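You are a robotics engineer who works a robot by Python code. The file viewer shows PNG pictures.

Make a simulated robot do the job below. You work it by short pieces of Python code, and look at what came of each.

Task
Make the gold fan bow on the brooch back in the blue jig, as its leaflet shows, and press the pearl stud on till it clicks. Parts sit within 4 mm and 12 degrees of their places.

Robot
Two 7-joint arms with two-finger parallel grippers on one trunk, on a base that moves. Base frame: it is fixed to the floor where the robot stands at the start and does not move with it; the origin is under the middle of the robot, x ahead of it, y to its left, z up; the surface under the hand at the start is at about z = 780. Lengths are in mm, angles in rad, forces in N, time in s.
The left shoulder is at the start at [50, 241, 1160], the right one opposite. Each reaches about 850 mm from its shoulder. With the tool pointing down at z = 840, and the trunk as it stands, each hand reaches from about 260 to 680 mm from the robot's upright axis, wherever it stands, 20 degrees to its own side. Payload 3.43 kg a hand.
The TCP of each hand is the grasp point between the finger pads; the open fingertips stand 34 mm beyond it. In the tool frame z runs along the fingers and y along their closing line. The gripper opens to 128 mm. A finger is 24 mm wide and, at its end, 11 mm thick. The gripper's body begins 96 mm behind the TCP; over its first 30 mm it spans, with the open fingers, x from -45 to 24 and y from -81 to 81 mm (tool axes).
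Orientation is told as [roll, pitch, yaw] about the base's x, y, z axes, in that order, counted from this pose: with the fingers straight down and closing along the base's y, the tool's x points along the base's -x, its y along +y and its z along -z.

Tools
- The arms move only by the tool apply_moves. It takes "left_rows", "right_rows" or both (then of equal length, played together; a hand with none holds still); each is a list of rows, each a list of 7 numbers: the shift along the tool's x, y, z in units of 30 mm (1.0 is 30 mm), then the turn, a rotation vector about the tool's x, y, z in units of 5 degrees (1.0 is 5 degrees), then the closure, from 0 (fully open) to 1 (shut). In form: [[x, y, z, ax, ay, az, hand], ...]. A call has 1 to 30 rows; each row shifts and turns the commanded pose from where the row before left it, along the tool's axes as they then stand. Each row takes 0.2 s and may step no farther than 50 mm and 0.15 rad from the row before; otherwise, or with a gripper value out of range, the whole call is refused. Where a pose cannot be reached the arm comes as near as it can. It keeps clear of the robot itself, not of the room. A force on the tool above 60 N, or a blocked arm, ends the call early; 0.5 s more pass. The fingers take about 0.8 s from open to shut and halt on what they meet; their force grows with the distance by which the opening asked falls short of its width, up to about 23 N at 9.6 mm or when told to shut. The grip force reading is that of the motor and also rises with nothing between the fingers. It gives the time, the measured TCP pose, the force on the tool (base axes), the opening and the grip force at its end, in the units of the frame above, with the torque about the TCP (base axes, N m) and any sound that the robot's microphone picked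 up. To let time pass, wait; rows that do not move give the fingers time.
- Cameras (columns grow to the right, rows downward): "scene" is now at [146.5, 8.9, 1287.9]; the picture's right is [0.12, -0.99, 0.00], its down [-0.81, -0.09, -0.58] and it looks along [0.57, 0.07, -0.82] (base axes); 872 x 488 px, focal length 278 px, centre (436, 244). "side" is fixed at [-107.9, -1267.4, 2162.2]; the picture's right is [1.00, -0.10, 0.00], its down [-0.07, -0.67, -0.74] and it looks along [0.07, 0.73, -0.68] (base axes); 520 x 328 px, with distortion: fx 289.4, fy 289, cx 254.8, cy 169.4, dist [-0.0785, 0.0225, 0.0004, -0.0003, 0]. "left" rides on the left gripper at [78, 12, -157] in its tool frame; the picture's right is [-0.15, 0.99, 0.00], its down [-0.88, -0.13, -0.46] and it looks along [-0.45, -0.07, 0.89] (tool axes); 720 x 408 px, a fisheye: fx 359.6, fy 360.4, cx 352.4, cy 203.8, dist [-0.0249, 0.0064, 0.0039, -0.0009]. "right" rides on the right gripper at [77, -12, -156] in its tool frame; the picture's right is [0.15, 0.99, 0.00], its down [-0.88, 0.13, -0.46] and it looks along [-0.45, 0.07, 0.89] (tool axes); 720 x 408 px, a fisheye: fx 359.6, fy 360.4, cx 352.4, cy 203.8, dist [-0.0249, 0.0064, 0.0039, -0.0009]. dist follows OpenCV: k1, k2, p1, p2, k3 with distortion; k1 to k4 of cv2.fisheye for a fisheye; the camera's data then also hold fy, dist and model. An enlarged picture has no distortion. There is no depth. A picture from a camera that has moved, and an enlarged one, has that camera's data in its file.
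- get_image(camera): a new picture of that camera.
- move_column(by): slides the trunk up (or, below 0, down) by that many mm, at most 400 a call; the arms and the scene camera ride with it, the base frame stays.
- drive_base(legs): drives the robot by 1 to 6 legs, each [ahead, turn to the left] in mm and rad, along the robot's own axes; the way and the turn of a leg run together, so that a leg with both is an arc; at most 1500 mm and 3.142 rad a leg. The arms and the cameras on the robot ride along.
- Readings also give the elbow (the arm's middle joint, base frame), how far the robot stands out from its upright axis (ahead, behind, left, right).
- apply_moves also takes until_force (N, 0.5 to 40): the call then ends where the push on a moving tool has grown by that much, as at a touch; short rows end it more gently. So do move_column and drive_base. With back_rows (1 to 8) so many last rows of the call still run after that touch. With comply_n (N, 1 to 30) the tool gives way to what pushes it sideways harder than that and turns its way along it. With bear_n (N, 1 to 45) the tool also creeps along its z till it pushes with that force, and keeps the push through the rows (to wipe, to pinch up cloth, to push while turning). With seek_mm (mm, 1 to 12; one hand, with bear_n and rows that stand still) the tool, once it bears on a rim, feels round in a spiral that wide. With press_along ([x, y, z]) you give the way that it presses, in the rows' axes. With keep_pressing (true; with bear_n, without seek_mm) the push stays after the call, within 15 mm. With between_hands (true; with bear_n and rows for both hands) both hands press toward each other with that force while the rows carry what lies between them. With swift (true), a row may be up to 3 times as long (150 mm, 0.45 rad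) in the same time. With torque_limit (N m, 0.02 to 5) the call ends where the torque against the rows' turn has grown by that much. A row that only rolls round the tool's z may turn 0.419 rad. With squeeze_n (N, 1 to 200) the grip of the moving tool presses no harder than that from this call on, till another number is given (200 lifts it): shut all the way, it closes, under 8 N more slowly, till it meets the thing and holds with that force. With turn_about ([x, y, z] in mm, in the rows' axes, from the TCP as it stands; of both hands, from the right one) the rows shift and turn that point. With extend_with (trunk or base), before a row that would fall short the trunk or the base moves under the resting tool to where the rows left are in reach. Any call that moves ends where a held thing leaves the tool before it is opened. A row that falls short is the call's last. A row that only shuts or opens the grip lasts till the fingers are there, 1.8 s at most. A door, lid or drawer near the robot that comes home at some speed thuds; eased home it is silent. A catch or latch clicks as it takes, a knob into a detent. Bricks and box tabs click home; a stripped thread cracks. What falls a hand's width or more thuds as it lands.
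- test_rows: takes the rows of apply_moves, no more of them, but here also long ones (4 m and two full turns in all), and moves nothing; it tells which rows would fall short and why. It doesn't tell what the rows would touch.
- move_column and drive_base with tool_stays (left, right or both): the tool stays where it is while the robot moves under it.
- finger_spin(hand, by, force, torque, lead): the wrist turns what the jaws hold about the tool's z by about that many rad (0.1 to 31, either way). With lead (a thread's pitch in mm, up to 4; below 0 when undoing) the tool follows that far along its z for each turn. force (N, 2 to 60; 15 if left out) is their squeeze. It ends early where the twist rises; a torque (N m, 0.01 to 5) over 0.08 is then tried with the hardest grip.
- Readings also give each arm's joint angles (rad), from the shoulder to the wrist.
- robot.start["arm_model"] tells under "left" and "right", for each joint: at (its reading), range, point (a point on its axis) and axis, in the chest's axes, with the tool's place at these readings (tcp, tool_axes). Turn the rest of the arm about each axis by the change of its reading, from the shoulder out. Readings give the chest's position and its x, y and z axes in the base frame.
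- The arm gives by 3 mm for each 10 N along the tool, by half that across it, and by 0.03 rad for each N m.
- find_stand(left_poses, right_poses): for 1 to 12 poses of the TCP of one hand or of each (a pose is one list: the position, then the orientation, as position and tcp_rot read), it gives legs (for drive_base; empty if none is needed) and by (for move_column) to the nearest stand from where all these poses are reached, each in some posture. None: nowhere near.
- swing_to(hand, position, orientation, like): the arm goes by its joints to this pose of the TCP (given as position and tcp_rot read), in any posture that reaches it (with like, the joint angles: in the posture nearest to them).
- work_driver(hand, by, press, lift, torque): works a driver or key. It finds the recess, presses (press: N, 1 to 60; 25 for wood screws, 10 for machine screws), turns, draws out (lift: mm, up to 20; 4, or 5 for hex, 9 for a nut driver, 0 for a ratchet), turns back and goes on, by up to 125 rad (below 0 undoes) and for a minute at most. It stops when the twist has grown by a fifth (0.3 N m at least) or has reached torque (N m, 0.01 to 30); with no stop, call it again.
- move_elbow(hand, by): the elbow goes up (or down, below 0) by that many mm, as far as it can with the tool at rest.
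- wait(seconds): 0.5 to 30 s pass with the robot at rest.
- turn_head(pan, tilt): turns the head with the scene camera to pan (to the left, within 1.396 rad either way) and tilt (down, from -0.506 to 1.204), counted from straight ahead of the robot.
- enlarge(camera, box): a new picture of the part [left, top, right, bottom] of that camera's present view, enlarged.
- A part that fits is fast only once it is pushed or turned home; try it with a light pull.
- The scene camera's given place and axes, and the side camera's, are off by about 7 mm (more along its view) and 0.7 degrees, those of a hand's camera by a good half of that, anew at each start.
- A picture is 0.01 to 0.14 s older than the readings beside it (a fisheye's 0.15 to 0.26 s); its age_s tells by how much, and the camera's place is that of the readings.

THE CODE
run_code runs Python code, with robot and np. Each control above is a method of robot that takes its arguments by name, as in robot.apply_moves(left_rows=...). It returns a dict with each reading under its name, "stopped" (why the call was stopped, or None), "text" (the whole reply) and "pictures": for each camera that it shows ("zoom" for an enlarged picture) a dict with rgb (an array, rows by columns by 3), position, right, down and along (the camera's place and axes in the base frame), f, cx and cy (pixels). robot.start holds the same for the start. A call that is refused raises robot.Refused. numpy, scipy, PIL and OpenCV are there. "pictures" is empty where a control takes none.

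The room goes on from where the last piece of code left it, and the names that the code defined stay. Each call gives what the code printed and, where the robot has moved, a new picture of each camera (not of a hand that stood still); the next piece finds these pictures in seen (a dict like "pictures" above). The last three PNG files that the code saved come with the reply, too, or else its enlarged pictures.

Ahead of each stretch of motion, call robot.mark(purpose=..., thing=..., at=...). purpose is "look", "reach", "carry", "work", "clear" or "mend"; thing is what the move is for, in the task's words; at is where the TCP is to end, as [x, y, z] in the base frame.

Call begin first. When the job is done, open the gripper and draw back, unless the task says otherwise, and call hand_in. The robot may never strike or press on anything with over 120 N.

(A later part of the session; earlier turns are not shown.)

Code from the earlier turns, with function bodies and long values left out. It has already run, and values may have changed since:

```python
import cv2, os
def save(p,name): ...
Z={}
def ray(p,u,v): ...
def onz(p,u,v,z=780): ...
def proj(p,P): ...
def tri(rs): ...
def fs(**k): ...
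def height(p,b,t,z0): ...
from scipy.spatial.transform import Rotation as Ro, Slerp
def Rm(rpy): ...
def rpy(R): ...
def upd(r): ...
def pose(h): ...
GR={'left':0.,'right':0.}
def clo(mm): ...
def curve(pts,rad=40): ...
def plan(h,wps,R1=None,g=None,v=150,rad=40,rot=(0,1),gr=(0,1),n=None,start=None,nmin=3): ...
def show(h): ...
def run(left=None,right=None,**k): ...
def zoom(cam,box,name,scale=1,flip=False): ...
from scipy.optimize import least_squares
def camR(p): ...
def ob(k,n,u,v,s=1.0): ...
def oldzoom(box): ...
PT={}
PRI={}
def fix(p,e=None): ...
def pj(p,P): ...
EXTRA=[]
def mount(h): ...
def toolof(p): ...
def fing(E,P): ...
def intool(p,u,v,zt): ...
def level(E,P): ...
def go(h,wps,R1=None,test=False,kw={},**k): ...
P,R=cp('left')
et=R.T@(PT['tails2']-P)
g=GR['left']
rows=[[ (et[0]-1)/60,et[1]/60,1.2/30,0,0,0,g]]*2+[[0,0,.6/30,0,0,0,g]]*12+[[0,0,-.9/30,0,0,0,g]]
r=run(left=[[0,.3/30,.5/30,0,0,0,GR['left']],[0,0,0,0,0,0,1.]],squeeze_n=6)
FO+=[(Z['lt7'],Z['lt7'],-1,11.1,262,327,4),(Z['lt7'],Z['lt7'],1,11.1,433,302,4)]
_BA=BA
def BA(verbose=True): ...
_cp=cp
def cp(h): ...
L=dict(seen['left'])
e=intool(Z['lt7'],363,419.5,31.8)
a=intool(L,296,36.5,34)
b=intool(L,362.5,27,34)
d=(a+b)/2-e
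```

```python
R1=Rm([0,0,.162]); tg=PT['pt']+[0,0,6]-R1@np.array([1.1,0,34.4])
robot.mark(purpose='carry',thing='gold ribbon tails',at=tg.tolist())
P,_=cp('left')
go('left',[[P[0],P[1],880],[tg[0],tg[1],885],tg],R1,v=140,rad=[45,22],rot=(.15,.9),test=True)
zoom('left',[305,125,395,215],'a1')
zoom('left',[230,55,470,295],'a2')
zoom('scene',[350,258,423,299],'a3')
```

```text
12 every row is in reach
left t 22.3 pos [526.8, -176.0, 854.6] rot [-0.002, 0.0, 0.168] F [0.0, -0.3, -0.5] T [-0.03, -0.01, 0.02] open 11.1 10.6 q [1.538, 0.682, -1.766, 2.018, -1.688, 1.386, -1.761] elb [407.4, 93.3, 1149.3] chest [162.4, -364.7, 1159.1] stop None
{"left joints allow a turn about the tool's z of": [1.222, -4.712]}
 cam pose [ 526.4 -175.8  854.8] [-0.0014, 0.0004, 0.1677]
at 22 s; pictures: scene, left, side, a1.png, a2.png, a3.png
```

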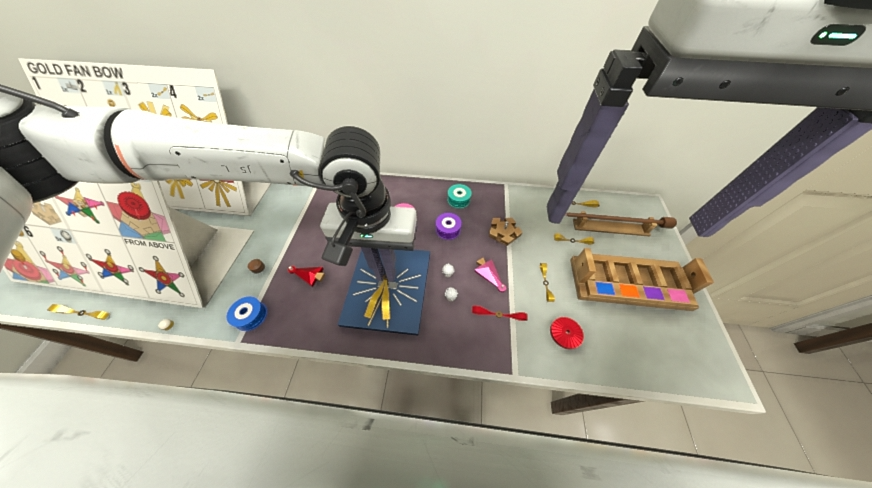

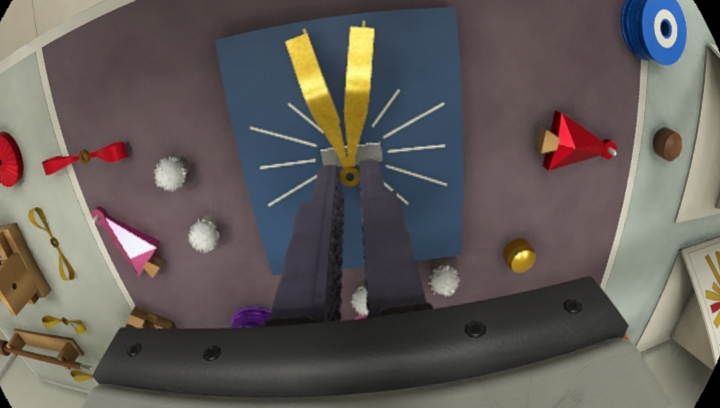

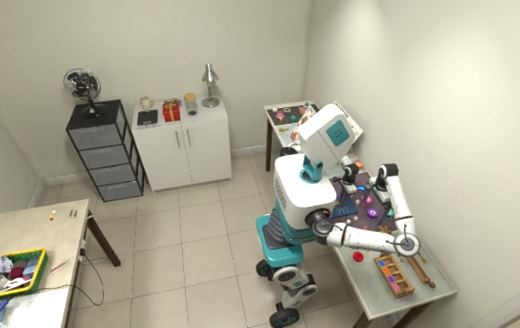

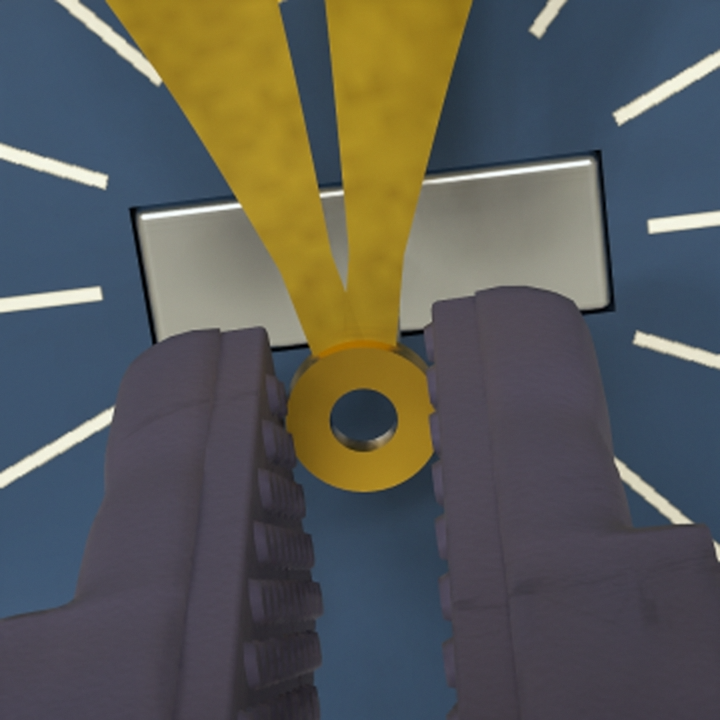

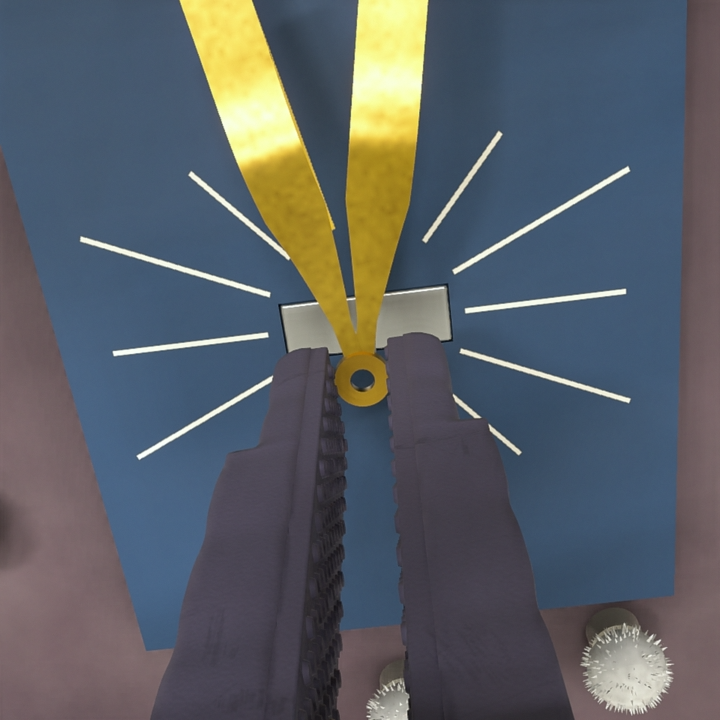

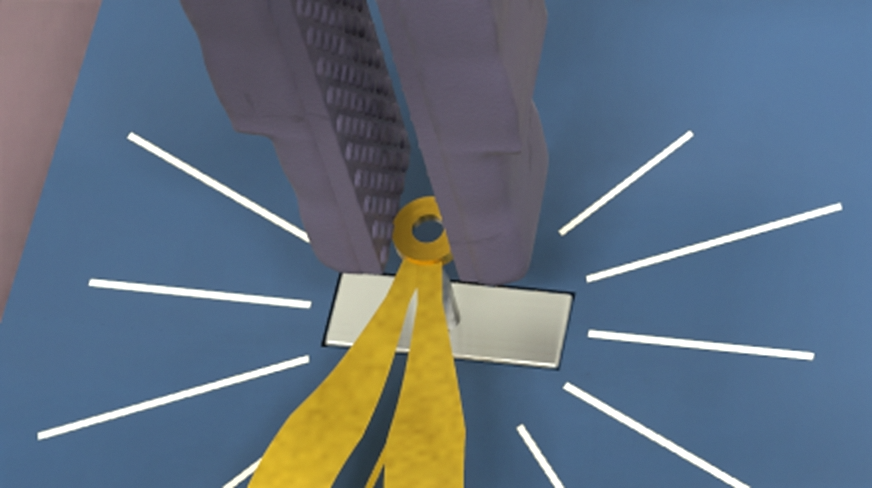

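```python
def ends(p):
    im=np.asarray(p['rgb']).astype(np.float32); g=im[...,0]
    m=((im.min(2)>150)&(g>165)).astype(np.uint8)
    n,lab,st,_=cv2.connectedComponentsWithStats(m); out=[]
    for i in range(1,n):
        if st[i,4]<25: continue
        y,x=np.nonzero(lab==i); X=np.c_[x,y]+.5; c=X.mean(0); w,V=np.linalg.eigh(np.cov(X.T))
        if w[1]<9*w[0]: continue
        t=(X-c)@V[:,1]; h=np.sqrt(3*w[1])
        if abs((t.max()-t.min())/2-h)>6+.05*h: continue
        lo,hi=np.percentile(t,[3,97]); k=(hi-lo)*.03/.94
        out+=[c+V[:,1]*(lo-k),c+V[:,1]*(hi+k)]
    return np.array(out)
JY=.147
p=fix(Z['sj1']); E=np.array([onz(p,*q,PT['lA'][2]) for q in ends(Z['sj1'])]); E=E[np.linalg.norm(E-PT['pb'],axis=1)<75]; E=E[np.linalg.norm(E-PT['pb'],axis=1)>22.8]
c=E.mean(0); print(len(E),c)
print(sorted([(round(float(np.degrees(np.arctan2(d[1],d[0]))%180),1),round(float(np.hypot(d[0],d[1])),2)) for d in E-c]))
ob('a2','lA',80.5,239);ob('a2','lB',630,401)
zoom('right',[468,90,588,210],'a4')
```

```text
20 [ 524.7 -174.6  790.8]
[(49.4, 23.89), (49.4, 23.93), (49.4, 53.0), (49.4, 53.11), (73.8, 69.24), (73.9, 24.05), (73.9, 69.05), (74.0, 24.01), (98.1, 24.11), (98.3, 62.16), (98.4, 62.17), (98.5, 23.66), (122.7, 23.95), (122.8, 23.94), (122.9, 69.12), (122.9, 69.15), (147.3, 23.98), (147.4, 23.79), (147.4, 52.95), (147.4, 53.05)]
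at 22 s; pictures: a4.png
```

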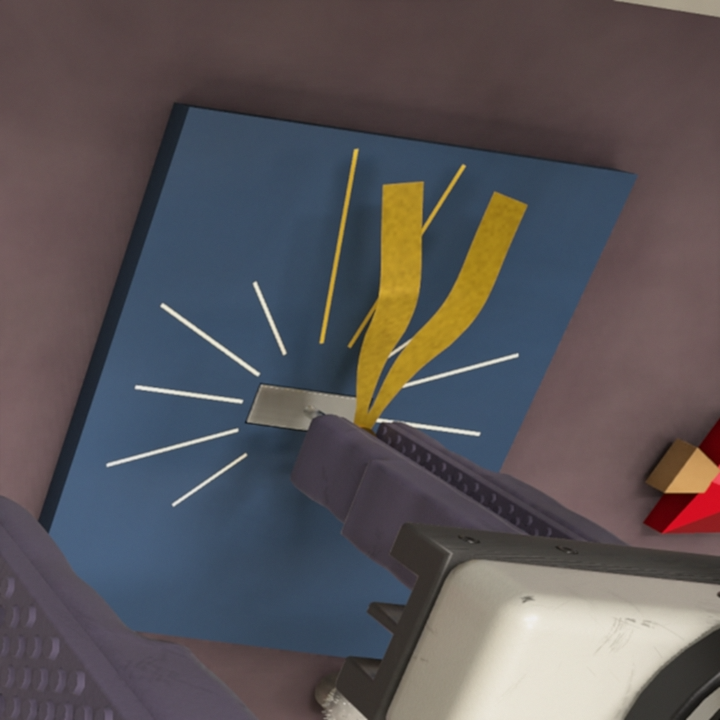

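```python
JM=np.array([[s*r*np.cos(np.radians(98.4+a)),s*r*np.sin(np.radians(98.4+a)),0] for a,ro in [(0,62),(24.5,69),(-24.5,69),(49,53),(-49,53)] for r in (24,ro) for s in (1,-1)])
JC=np.array([525.2,-175.3,790.8])
def jig(p,E=None,quiet=False):
    """camera of picture p in the jig frame (origin at the post's foot)"""
    E=ends(p) if E is None else np.array(E,float); q=fix(p); q['position']=q['position']-JC; H,W=p['rgb'].shape[:2]
    E=E[(E[:,0]>6)&(E[:,0]<W-6)&(E[:,1]>6)&(E[:,1]<H-6)]
    G=np.array([onz(q,*e,0) for e in E]); best=None
    for g in G:
        for m in JM:
            if np.linalg.norm(g-m)<8:
                D=np.linalg.norm((G-(g-m))[:,None]-JM[None],axis=2); sc=np.clip(1.6-D.min(1),0,None).sum()
                if best is None or sc>best[0]: best=(sc,D)
    D=best[1]; k=D.min(1)<1.6; M=JM[D.argmin(1)][k]; E=E[k]
    px=p['f']/np.linalg.norm(q['position'])
    def f(x):
        c=fix(q,x); return np.r_[np.concatenate([pj(c,m)-e for m,e in zip(M,E)])/(.12*px),x[3:]/.003,x[:3]/3]
    s=least_squares(f,np.zeros(6),loss='soft_l1',x_scale=[1,1,1,.003,.003,.003]); c=fix(q,s.x)
    if not quiet: print(' jig fit',p['cam'],len(E),'pts rms mm %.2f'%(np.sqrt(np.mean(s.fun[:-6]**2))*.12),s.x*[1,1,1,1e3,1e3,1e3])
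    return c
def held(p,c,u,v,zt):
    """point seen at (u,v) in zoom p, at tool depth zt, in the jig frame given fitted camera c"""
    P,R=toolof(p); q=fix(p); X=P+R@intool(p,u,v,zt); return c['position']+camR(c)@np.linalg.solve(camR(q),X-q['position'])
def like(p,c):
    q=dict(c); q.update(f=p['f'],cx=p['cx'],cy=p['cy']); return q
cL=jig(Z['a2']); cS=jig(Z['a3'])
with np.printoptions(precision=2):
    print(held(Z['a1'],cL,363.5,419.5,31.8),held(Z['a1'],cL,363.5,419.5,33.8))
    print(tri([ray(like(Z['a1'],cL),363.5,419.5),ray(cS,428,229)]))
```

```text
jig fit left 16 pts rms mm 0.10 [-1.2  1.3 -1.2 -0.8  4.1 -0.5]
 jig fit scene 13 pts rms mm 0.08 [ 0.7 -0.6  0.4 -0.8  0.4 -0.5]
[ 0.56 -0.88 34.09] [ 1.4  -0.87 32.09]
(array([ 1.2 , -0.8 , 31.15]), [0.546616721085347, 0.5466167210853142])
at 22 s; pictures: none, as the robot has not moved
```

```python
def rel(h,ds,g=None,dyaw=0,**kw):
    P,R=cp(h); rows=[]
    for i,d in enumerate(ds):
        e=R.T@np.array([0,0,dyaw if i==0 else 0.])
        rows.append([float(x) for x in [*(R.T@np.array(d[:3],float)/30),*(np.degrees(e)/5),(d[3] if len(d)>3 else GR[h] if g is None else g)]])
        R=R@Ro.from_rotvec(e).as_matrix()
    r=run(**{h:rows},**kw); print(' pose',cp(h)[0]); return r
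robot.mark(purpose='carry',thing='gold ribbon tails',at=[525.3,-175,827])
rel('left',[[-1.1,.85,-2],[0,0,-3]])
zoom('left',[320,145,380,205],'a1')
zoom('left',[230,55,470,295],'a2')
zoom('scene',[350,258,423,299],'a3')
cL=jig(Z['a2']); cS=jig(Z['a3']); print(held(Z['a1'],cL,360,375,31.8), pj(like(Z['a1'],cL),[0,0,24.4]))
```

```text
left t 23.2 pos [525.7, -172.7, 850.4] rot [-0.002, 0.0, 0.168] F [0.0, 0.3, 0.4] T [0.02, -0.02, 0.02] open 11.1 11.3 q [1.531, 0.689, -1.77, 2.021, -1.698, 1.381, -1.765] elb [407.8, 98.9, 1145.8] chest [162.3, -364.8, 1159.1] stop None
{"left joints allow a turn about the tool's z of": [1.222, -4.712]}
 pose [ 525.8 -172.8  850.6]
 jig fit left 17 pts rms mm 0.15 [-2.1 -0.5  1.8 -0.7  4.7 -0.4]
 jig fit scene 13 pts rms mm 0.07 [ 0.7 -0.6  0.4 -0.8  0.3 -0.5]
[-0.2  0.8 26.5] [349.9 366.9]
at 23 s; pictures: scene, left, side, a1.png, a2.png, a3.png
```

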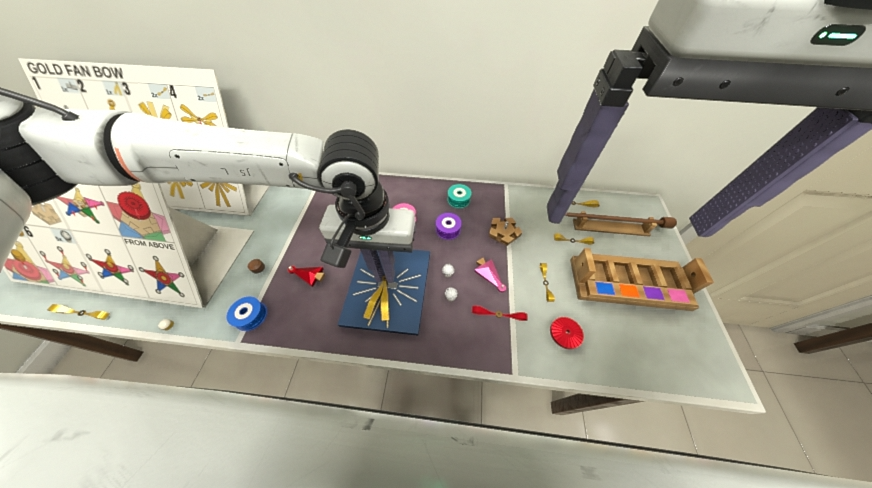

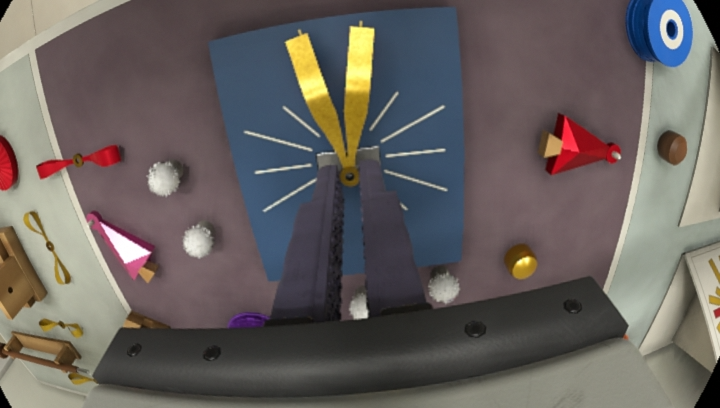

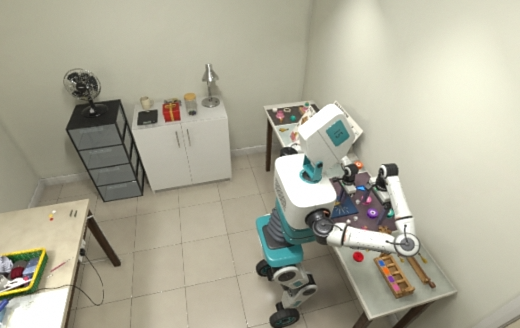

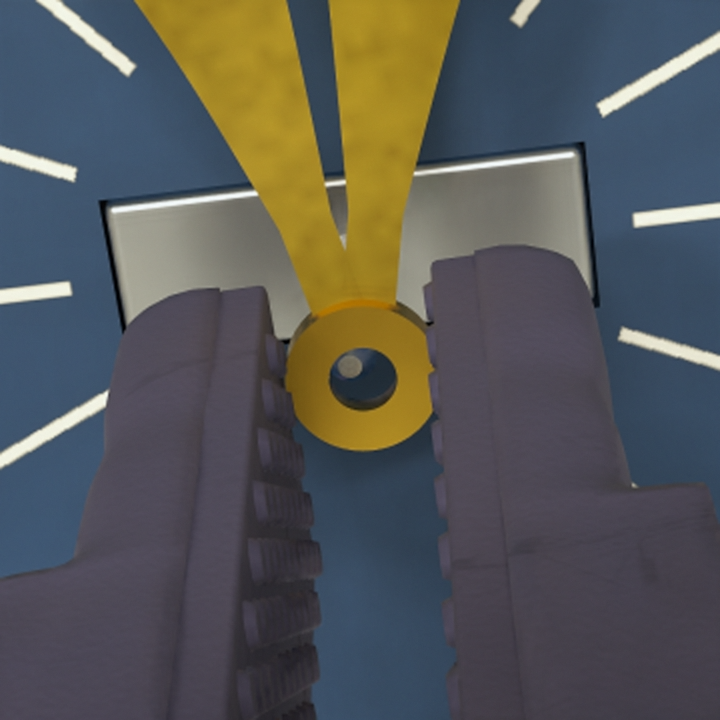

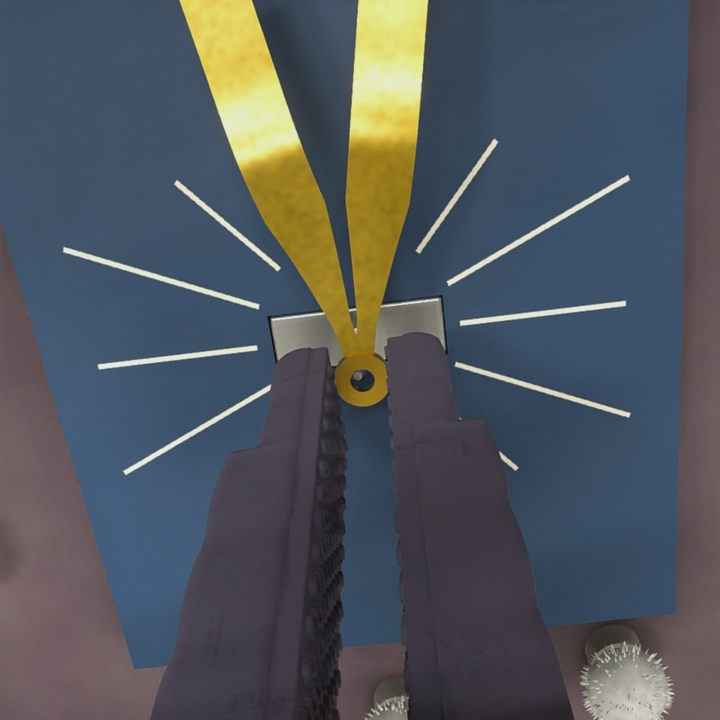

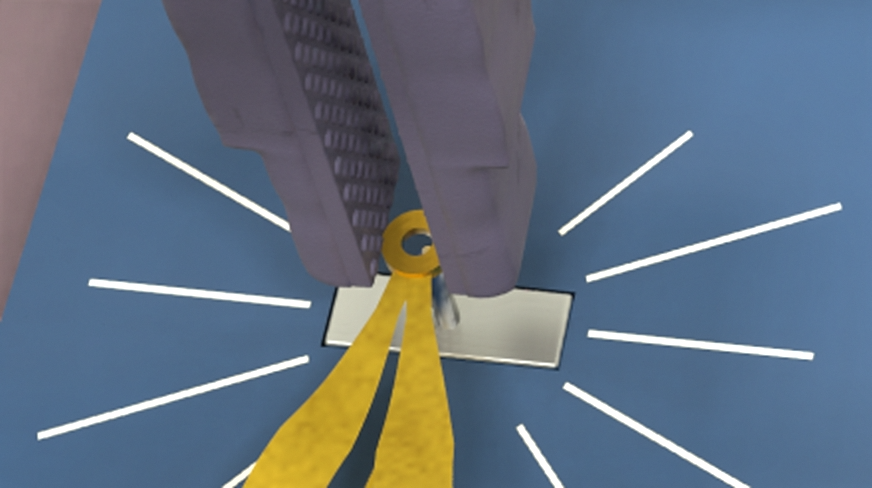

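```python
rel('left',[[-.1,-.9,-.5],[0,0,-2],[0,0,-3],[0,0,-5],[0,0,-5],[0,0,-4.5],[0,0,-2.5]],until_force=3)
zoom('left',[320,145,380,205],'a1')
zoom('left',[220,45,480,305],'a2')
zoom('scene',[350,258,423,299],'a3')
cL=jig(Z['a2']); print(held(Z['a1'],cL,363.5,379,31.8), pj(like(Z['a1'],cL),[0,0,24.4]))
```

```text
left t 24.9 pos [525.4, -173.9, 828.3] rot [-0.002, 0.0, 0.168] F [0.6, -0.2, 0.4] T [0.02, -0.01, 0.06] open 11.1 10.4 q [1.508, 0.675, -1.815, 2.0, -1.737, 1.332, -1.759] elb [406.2, 94.8, 1137.5] chest [162.1, -363.5, 1159.3] stop None
{"left joints allow a turn about the tool's z of": [1.222, -5.061]}
 pose [ 525.3 -173.5  828.3]
 jig fit left 17 pts rms mm 0.21 [-2.   0.6  0.7 -0.6  3.6 -1.3]
[0.  0.7 5.5] [353.  484.7]
at 25 s; pictures: scene, left, side, a1.png, a2.png, a3.png
```

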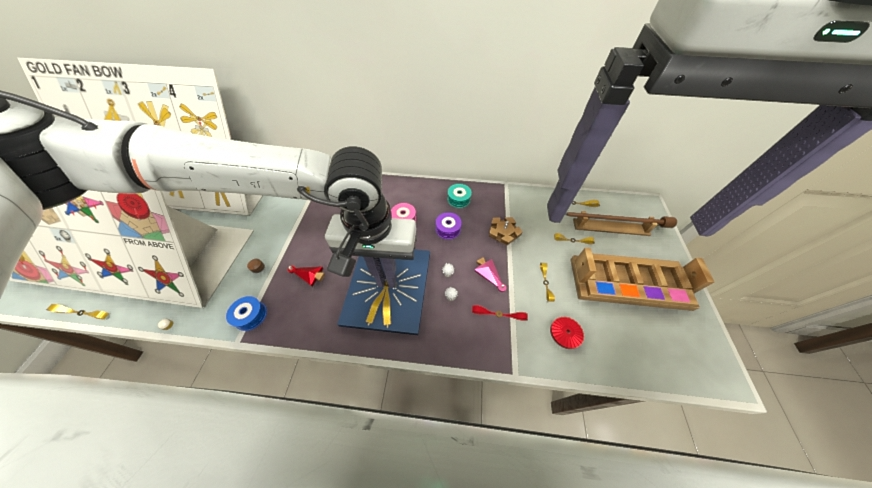

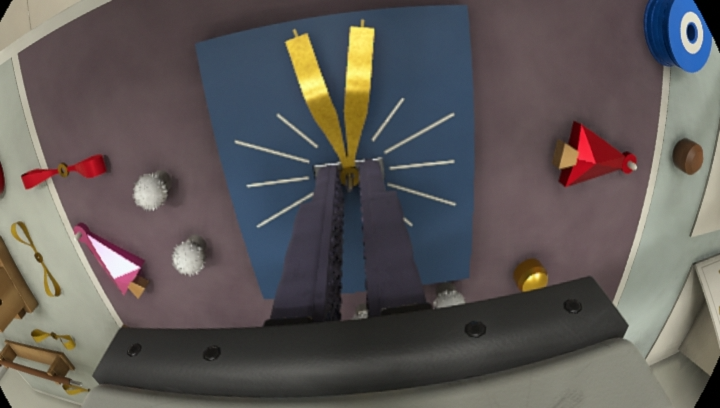

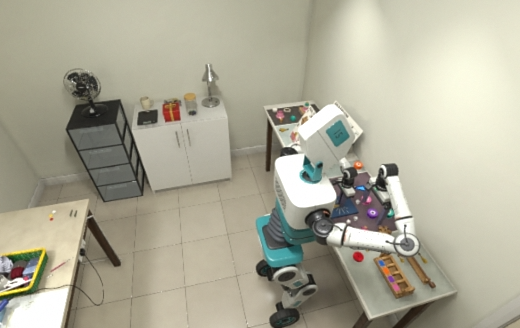

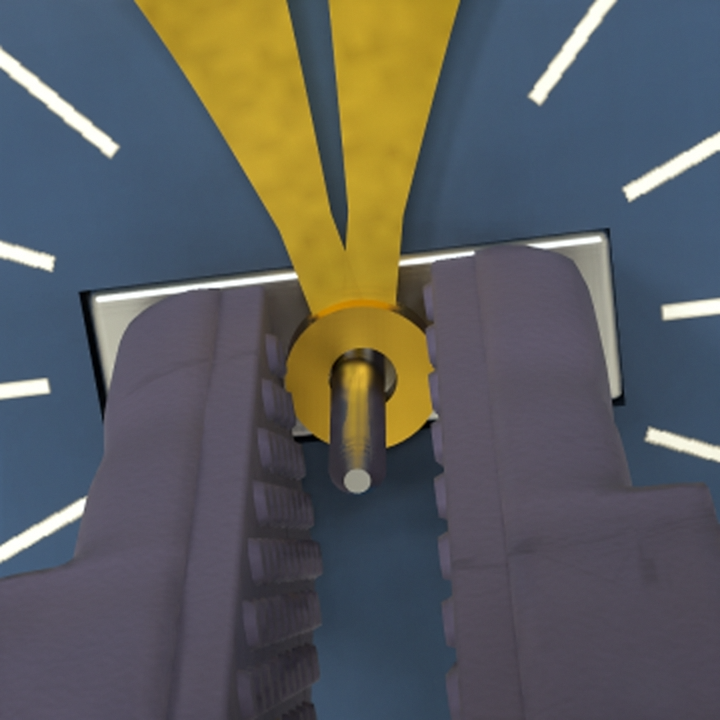

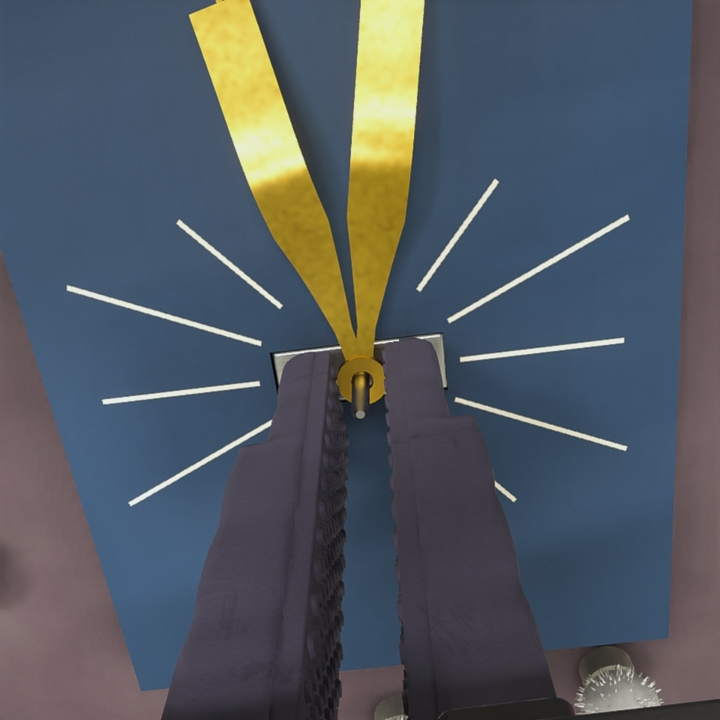

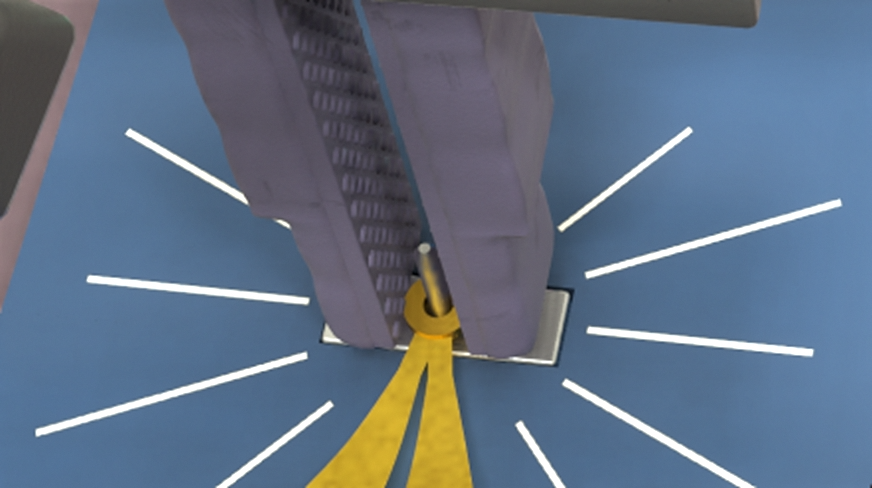

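```python
def axis(p,a,b,z=786):
    q=fix(p); d=onz(q,*b,z)-onz(q,*a,z); return float(np.arctan2(d[1],d[0])),float(np.linalg.norm(d))
ad=axis(Z['rp1'],(97.5,318),(90,606)); aL=axis(Z['o5'],(777,252),(108,238)); print(ad,aL,axis(Z['rp1'],(657,279),(286,209)),axis(Z['rp2'],(555,302),(251,264)))
zoom('right',[190,110,310,230],'rf1');zoom('right',[410,130,530,250],'rf2')
g=GR['left']
rel('left',[[0,0,-1.5,g]])
robot.mark(purpose='clear',thing='gold ribbon tails',at=[525,-174,865])
rel('left',[[0,0,0,clo(26)],[0,0,5,clo(26)],[0,0,15,clo(26)],[0,0,18,clo(26)]])
tl=np.r_[PT['longL'][:2],858]; tr=np.r_[PT['diag'][:2],828]
a=plan('left',[[520,-168,890],[338,100,892],[tl[0]-3,tl[1]-8,890],tl],Rm([0,0,aL[0]]),rad=[20,100,25],rot=(.05,.9),n=20,start=cp('left'))
b=plan('right',[tr+[-5,0,80],tr],Rm([0,0,ad[0]]),g=clo(26),gr=(0,.7),rad=60,n=20,start=cp('right'))
t=robot.test_rows(left_rows=a,right_rows=b)['text']; print(t, max(np.linalg.norm(x[:3])*30 for x in a), max(np.linalg.norm(x[3:6])*5 for x in a))
```

```text
(0.21720792876059392, 87.74821349917535) (1.6698234026681864, 120.84648410234908) (-1.469829412584259, 104.9993796419288) (-1.432005979412102, 87.79497317535133)
left t 25.4 pos [525.6, -173.4, 827.6] rot [-0.002, 0.0, 0.168] F [-0.4, 0.0, -0.5] T [0.0, -0.01, -0.01] open 11.1 10.8 q [1.506, 0.675, -1.817, 2.0, -1.74, 1.33, -1.759] elb [406.9, 93.8, 1137.4] chest [162.1, -363.5, 1159.3] stop None
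{"left joints allow a turn about the tool's z of": [1.222, -5.061]}
 pose [ 525.5 -173.6  827.3]
left t 27.2 pos [527.2, -173.1, 866.5] rot [-0.002, -0.001, 0.168] F [0.3, 0.5, -1.1] T [-0.02, 0.0, -0.04] open 25.8 0.0 q [1.571, 0.693, -1.765, 2.032, -1.658, 1.395, -1.763] elb [401.7, 97.2, 1155.8] chest [162.2, -363.4, 1159.2] stop None
{"left joints allow a turn about the tool's z of": [1.222, -4.712]}
 pose [ 526.  -173.4  865.2]
every row is in reach 43.37388202732187 6.941390892647519
at 27 s; pictures: scene, left, side, rf1.png, rf2.png
```

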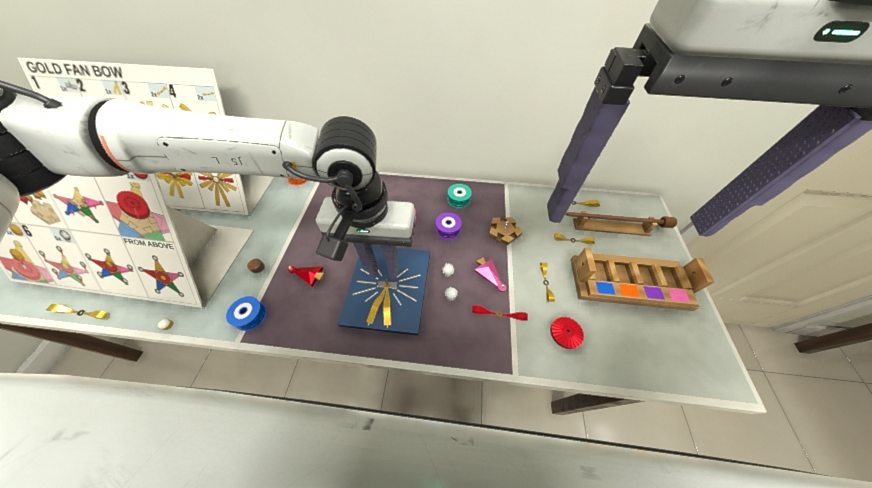

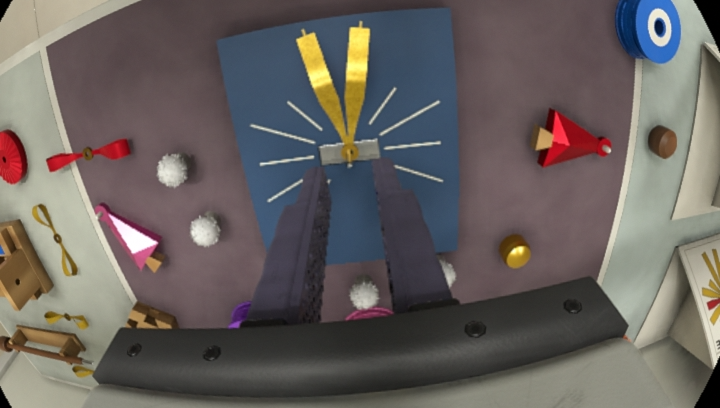

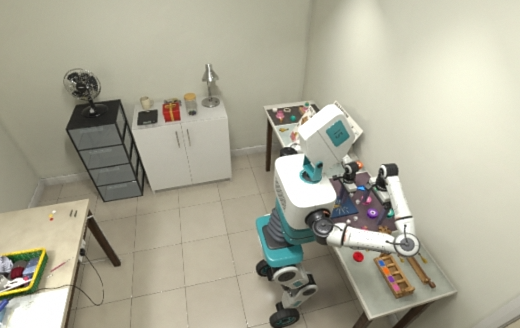

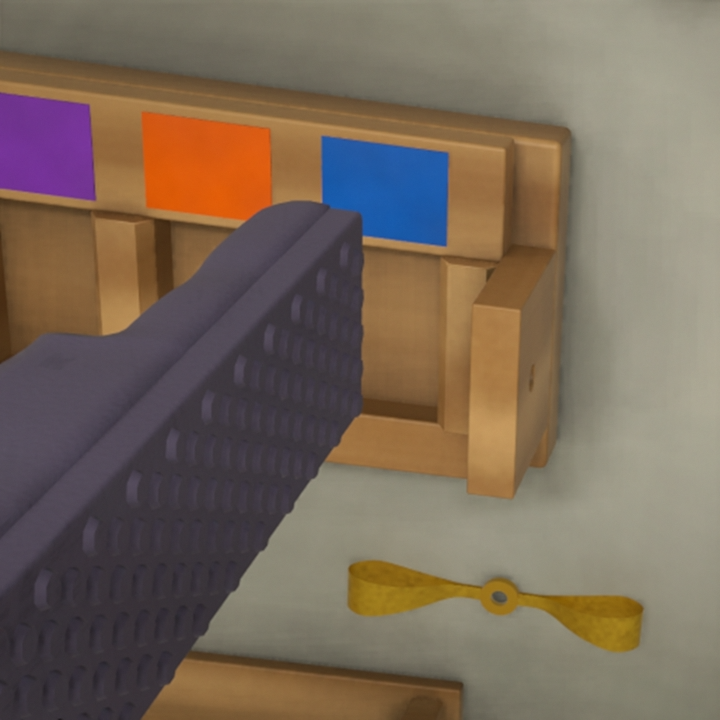

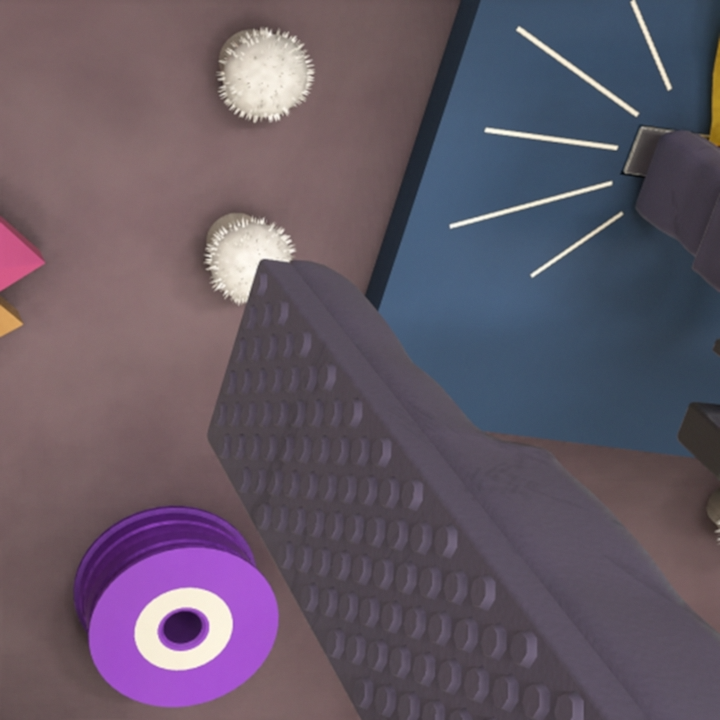

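```python
def fing(E,P):
    r=[]
    for F in FO:
        p,t,sd,op,u,v,s=F[:7]; sx=F[7] if len(F)>7 else 1
        T,R=toolof(t); f=P['~f']; q=T+R@np.array([sx*f[0],sd*(op/2+f[1]),f[2]])
        r.append((pj(fix(p,E[p['cam']]),q)-[u,v])/s)
    r.append((P['~f']-[9.5,.8,33.5])/[1.5,.5,.6])
    return np.concatenate(r)
EXTRA[:]=[fing,level]
FO+=[(Z['rf1'],Z['rf1'],-1,128,360,213,4),(Z['rf1'],Z['rf1'],-1,128,360,413,4,-1),(Z['rf2'],Z['rf2'],1,128,260,261,4),(Z['rf2'],Z['rf2'],1,128,208,435,4,-1)]
BA()
tl=np.r_[PT['longL'][:2],858]; tr=np.r_[PT['diag'][:2],828]
b=plan('right',[tr+[-5,0,80],tr],Rm([0,0,ad[0]]),g=clo(26),gr=(0,.7),rad=60,n=20,start=cp('right'))
robot.mark(purpose='reach',thing='first short gold loop',at=tr.tolist())
run(left=a,right=b)
zoom('right',[305,120,395,210],'a1')
zoom('left',[305,105,395,195],'a2')
zoom('scene',[505,255,590,305],'a3')
```

```text
left [ 0.4 -3.7 -1.4  2.4  0.3  2.7] [0.5 0.7 1.1 3.1 2.3 2.1]
right [ 1.9  3.  -9.5  4.9 -3.1 -0. ] [0.4 0.6 0.9 2.3 1.4 1.7]
scene [-5.3 -2.7 -9.8 -6.4  1.1 -5.2] [1.3 1.7 1.3 2.7 1.6 2. ]
diag [ 613.4 -487.   782. ] [1.2 0.9 0.8]
far [ 860.5 -547.4  782.2] [1.9 1.2 0.9]
gc [614.1 212.8 784.5] [0.9 1.5 1.3]
lA [ 503.2 -242.   791. ] [0.9 0.7 0.8]
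lB [ 541.7 -109.4  791. ] [0.8 0.7 0.8]
longL [321.8 374.1 782.1] [1.3 1.6 0.9]
pb [ 522.2 -175.8  791.4] [0.8 0.7 0.9]
pt [ 522.3 -175.6  815.6] [0.9 0.7 0.9]
red [ 521.9 -401.6  781.9] [1.  0.8 0.8]
sc [578.7 177.1 781.5] [0.8 1.  1. ]
short [ 739.5 -543.2  782.2] [1.5 1.1 0.8]
tL [ 435.7 -170.1  791. ] [0.8 0.7 0.9]
tR [ 440.8 -205.8  791. ] [0.8 0.7 0.9]
tails [656.4  88.8 782.1] [1.  0.9 0.8]
tails2 [606.7  71.1 782.6] [0.7 0.6 0.4]
~f [11.5  0.9 33.4] [0.2 0.1 0.6]
chi2 51.69397137860176 dof 110 max px 1.0034264419429444
left t 31.7 pos [325.2, 375.4, 858.9] rot [-0.002, -0.003, 1.665] F [0.5, 0.5, 0.2] T [0.02, -0.01, -0.01] open 25.8 0.1 q [1.681, 1.756, -1.869, 1.253, -1.531, 1.377, -2.115] elb [98.2, 180.3, 1148.8] chest [161.0, -363.4, 1159.3] stop None
right t 31.7 pos [612.1, -489.2, 828.7] rot [-0.001, 0.0, 0.216] F [0.8, 0.9, 0.2] T [0.01, 0.01, 0.0] open 26.5 0.0 q [1.408, 0.763, -1.681, 1.866, -1.751, 1.395, -2.098] elb [503.6, -762.9, 1119.8] chest [161.0, -363.4, 1159.3] stop None
{"left joints allow a turn about the tool's z of": [0.873, -5.061], "right joints allow a turn about the tool's z of": [5.411, -0.873]}
at 32 s; pictures: scene, right, left, side, a1.png, a2.png, a3.png
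```

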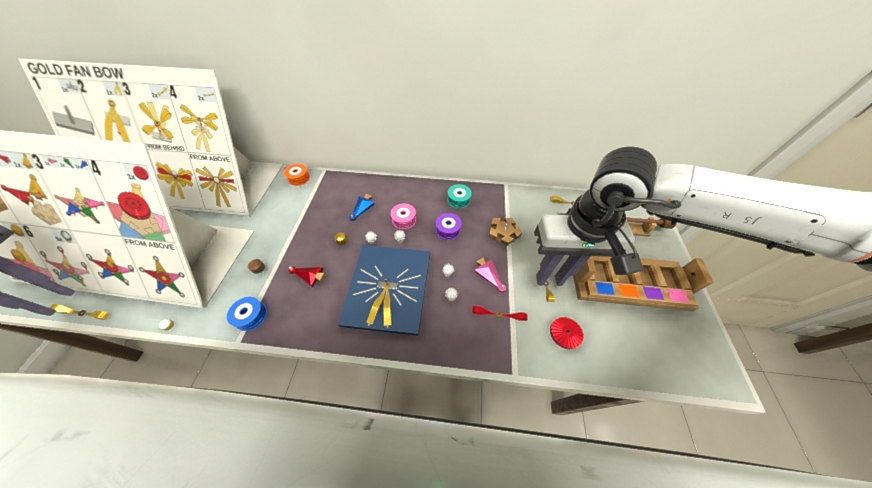

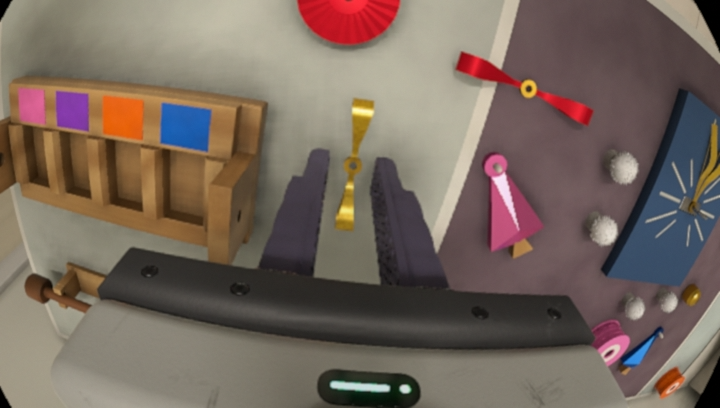

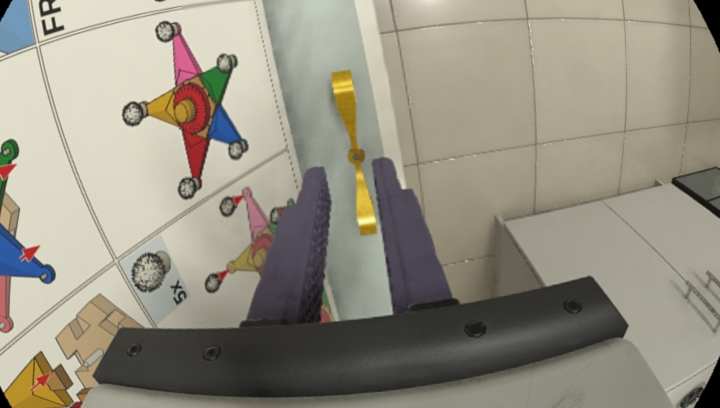

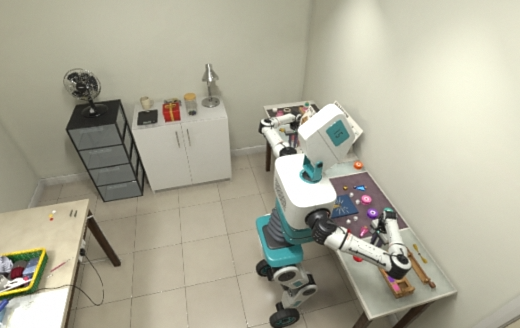

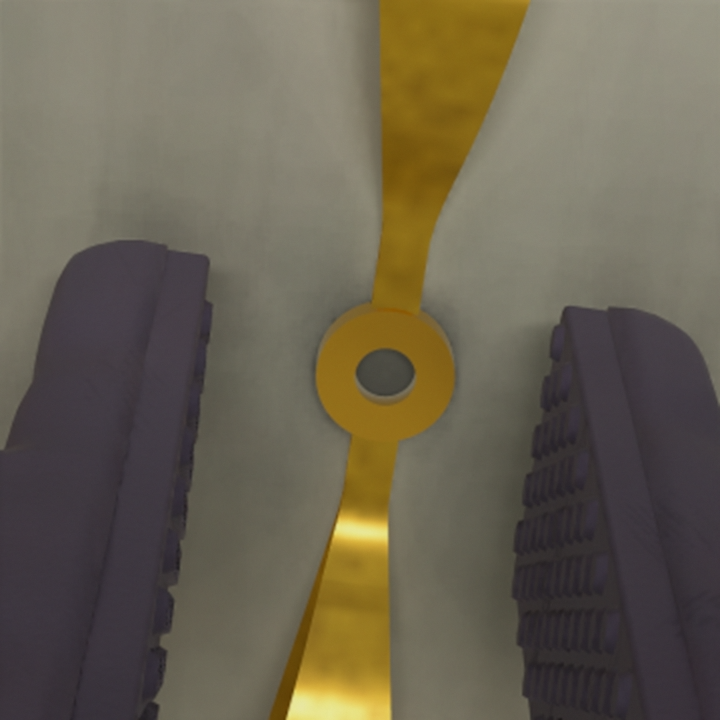

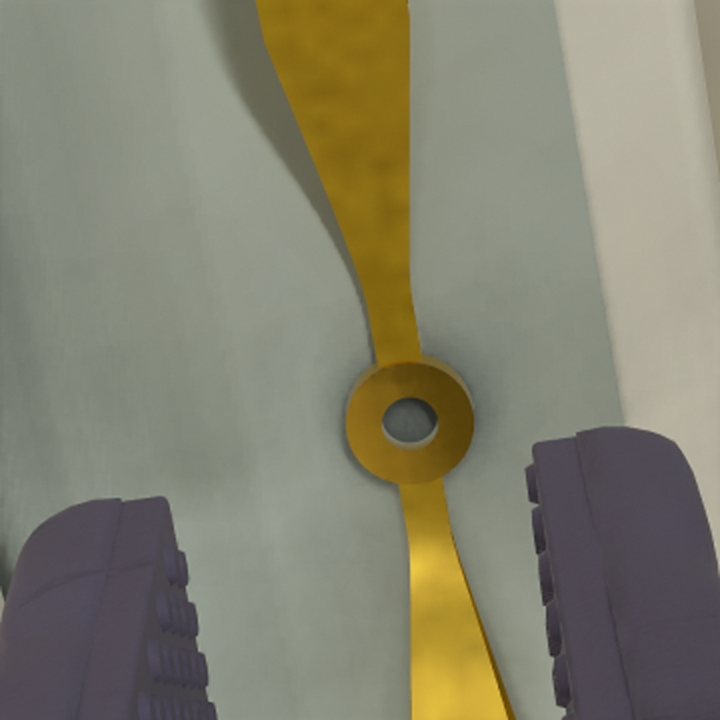

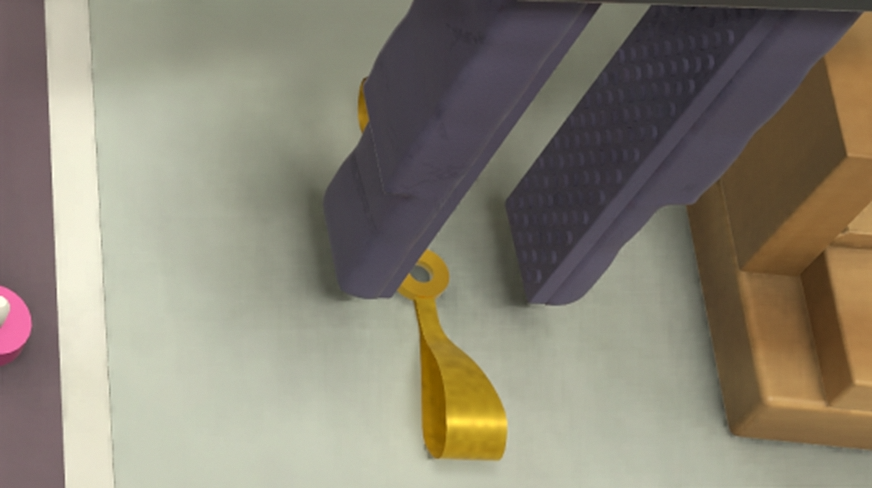

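```python
ob('a1','diag',385.5,376.5);ob('a2','longL',410,423.5);ob('a3','diag',421,273.5,2)
FO+=[(Z['a1'],Z['a1'],-1,26.5,209,256,4),(Z['a1'],Z['a1'],1,26.5,566,307,4),(Z['a3'],Z['a1'],-1,26.5,530,303,6),(Z['a3'],Z['a1'],-1,26.5,505,203,6,-1)]
BA(False); print(PT['diag'],PT['longL'],PT['pt'],PT['~f'])
def eyetool(p,u,v,z=782.6):
    h=p['cam']; P,R=cp(h); a=intool(p,u,v,30); b=intool(p,u,v,60); A=P+R@a; B=P+R@b
    s=(z-A[2])/(B[2]-A[2]); return a+s*(b-a)
def loopaxis(h,a,b):
    L=dict(robot.get_image(camera=h)['pictures'][h]); L['cam']=h
    d=eyetool(L,*a,786)-eyetool(L,*b,786); return float(np.arctan2(d[1],d[0]))
def pick(h,et,az=0.,x0=1.,zt=814.4):
    P,R=cp(h); g=GR[h]; dz=P[2]-(zt+2.5); n=max(3,int(np.ceil(dz/12))+1)
    w=np.diff([.75*(u*u*(3-2*u))+.25*u for u in np.linspace(0,1,n+1)]); l=np.r_[np.ones(n-1)/(n-1),0]
    rows=[[(et[0]-x0)*b/30,et[1]*b/30,dz*a/30,0,0,np.degrees(az)*b/5,g] for a,b in zip(w,l)]
    fine=[[0,0,.7/30,0,0,0,g]]*9+[[0,0,-.4/30,0,0,0,g]]
    F=lambda rr:[[float(x) for x in a] for a in rr]
    if dz>16: run(**{h:F(rows)}); rows=[]
    r=run(**{h:F(rows+fine)},until_force=2.5,back_rows=1); print(cp(h)[0])
def shut(h,n=6): return run(**{h:[[0,0,0,0,0,0,1.]]},squeeze_n=n)
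et=eyetool(Z['a1'],385.5,376.5); az=loopaxis('right',(363,99),(344,230)); print(et,np.degrees(az))
robot.mark(purpose='reach',thing='first short gold loop',at=[*PT['diag'][:2].tolist(),815])
pick('right',et,az)
zoom('right',[315,135,385,205],'a1')
shut('right')
zoom('right',[320,145,380,205],'a2')
```

```text
chi2 57.66182329013387 dof 124 max px 1.055877719790563
[ 614.4 -486.2  782.1] [322.4 374.2 782.1] [ 523.  -175.1  815.7] [11.6  0.9 33.4]
[-0.7  1.7 45.6] -0.729625271876826
right t 34.4 pos [614.6, -485.2, 814.9] rot [-0.001, 0.0, 0.224] F [-0.6, 0.9, -0.1] T [0.0, -0.01, -0.01] open 26.5 0.1 q [1.386, 0.747, -1.691, 1.838, -1.772, 1.37, -2.11] elb [503.9, -758.2, 1113.1] chest [161.0, -363.4, 1159.3] stop None
{"right joints allow a turn about the tool's z of": [5.236, -0.873], 'a touch in row 10; it went on from row 13': ''}
[ 615.  -485.5  814.5]
right t 36.2 pos [614.9, -484.9, 814.7] rot [-0.001, 0.0, 0.233] F [-0.5, 0.3, 0.7] T [0.01, 0.0, 0.01] open 10.9 9.0 q [1.386, 0.745, -1.691, 1.838, -1.772, 1.372, -2.115] elb [503.9, -758.2, 1113.1] chest [161.0, -363.3, 1159.3] stop None
{'left_mean force': [-0.07, -0.13, -0.14], 'right_mean force': [-0.12, -0.09, 0.16], "right joints allow a turn about the tool's z of": [5.236, -0.873]}
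at 36 s; pictures: scene, right, side, a1.png, a2.png
```

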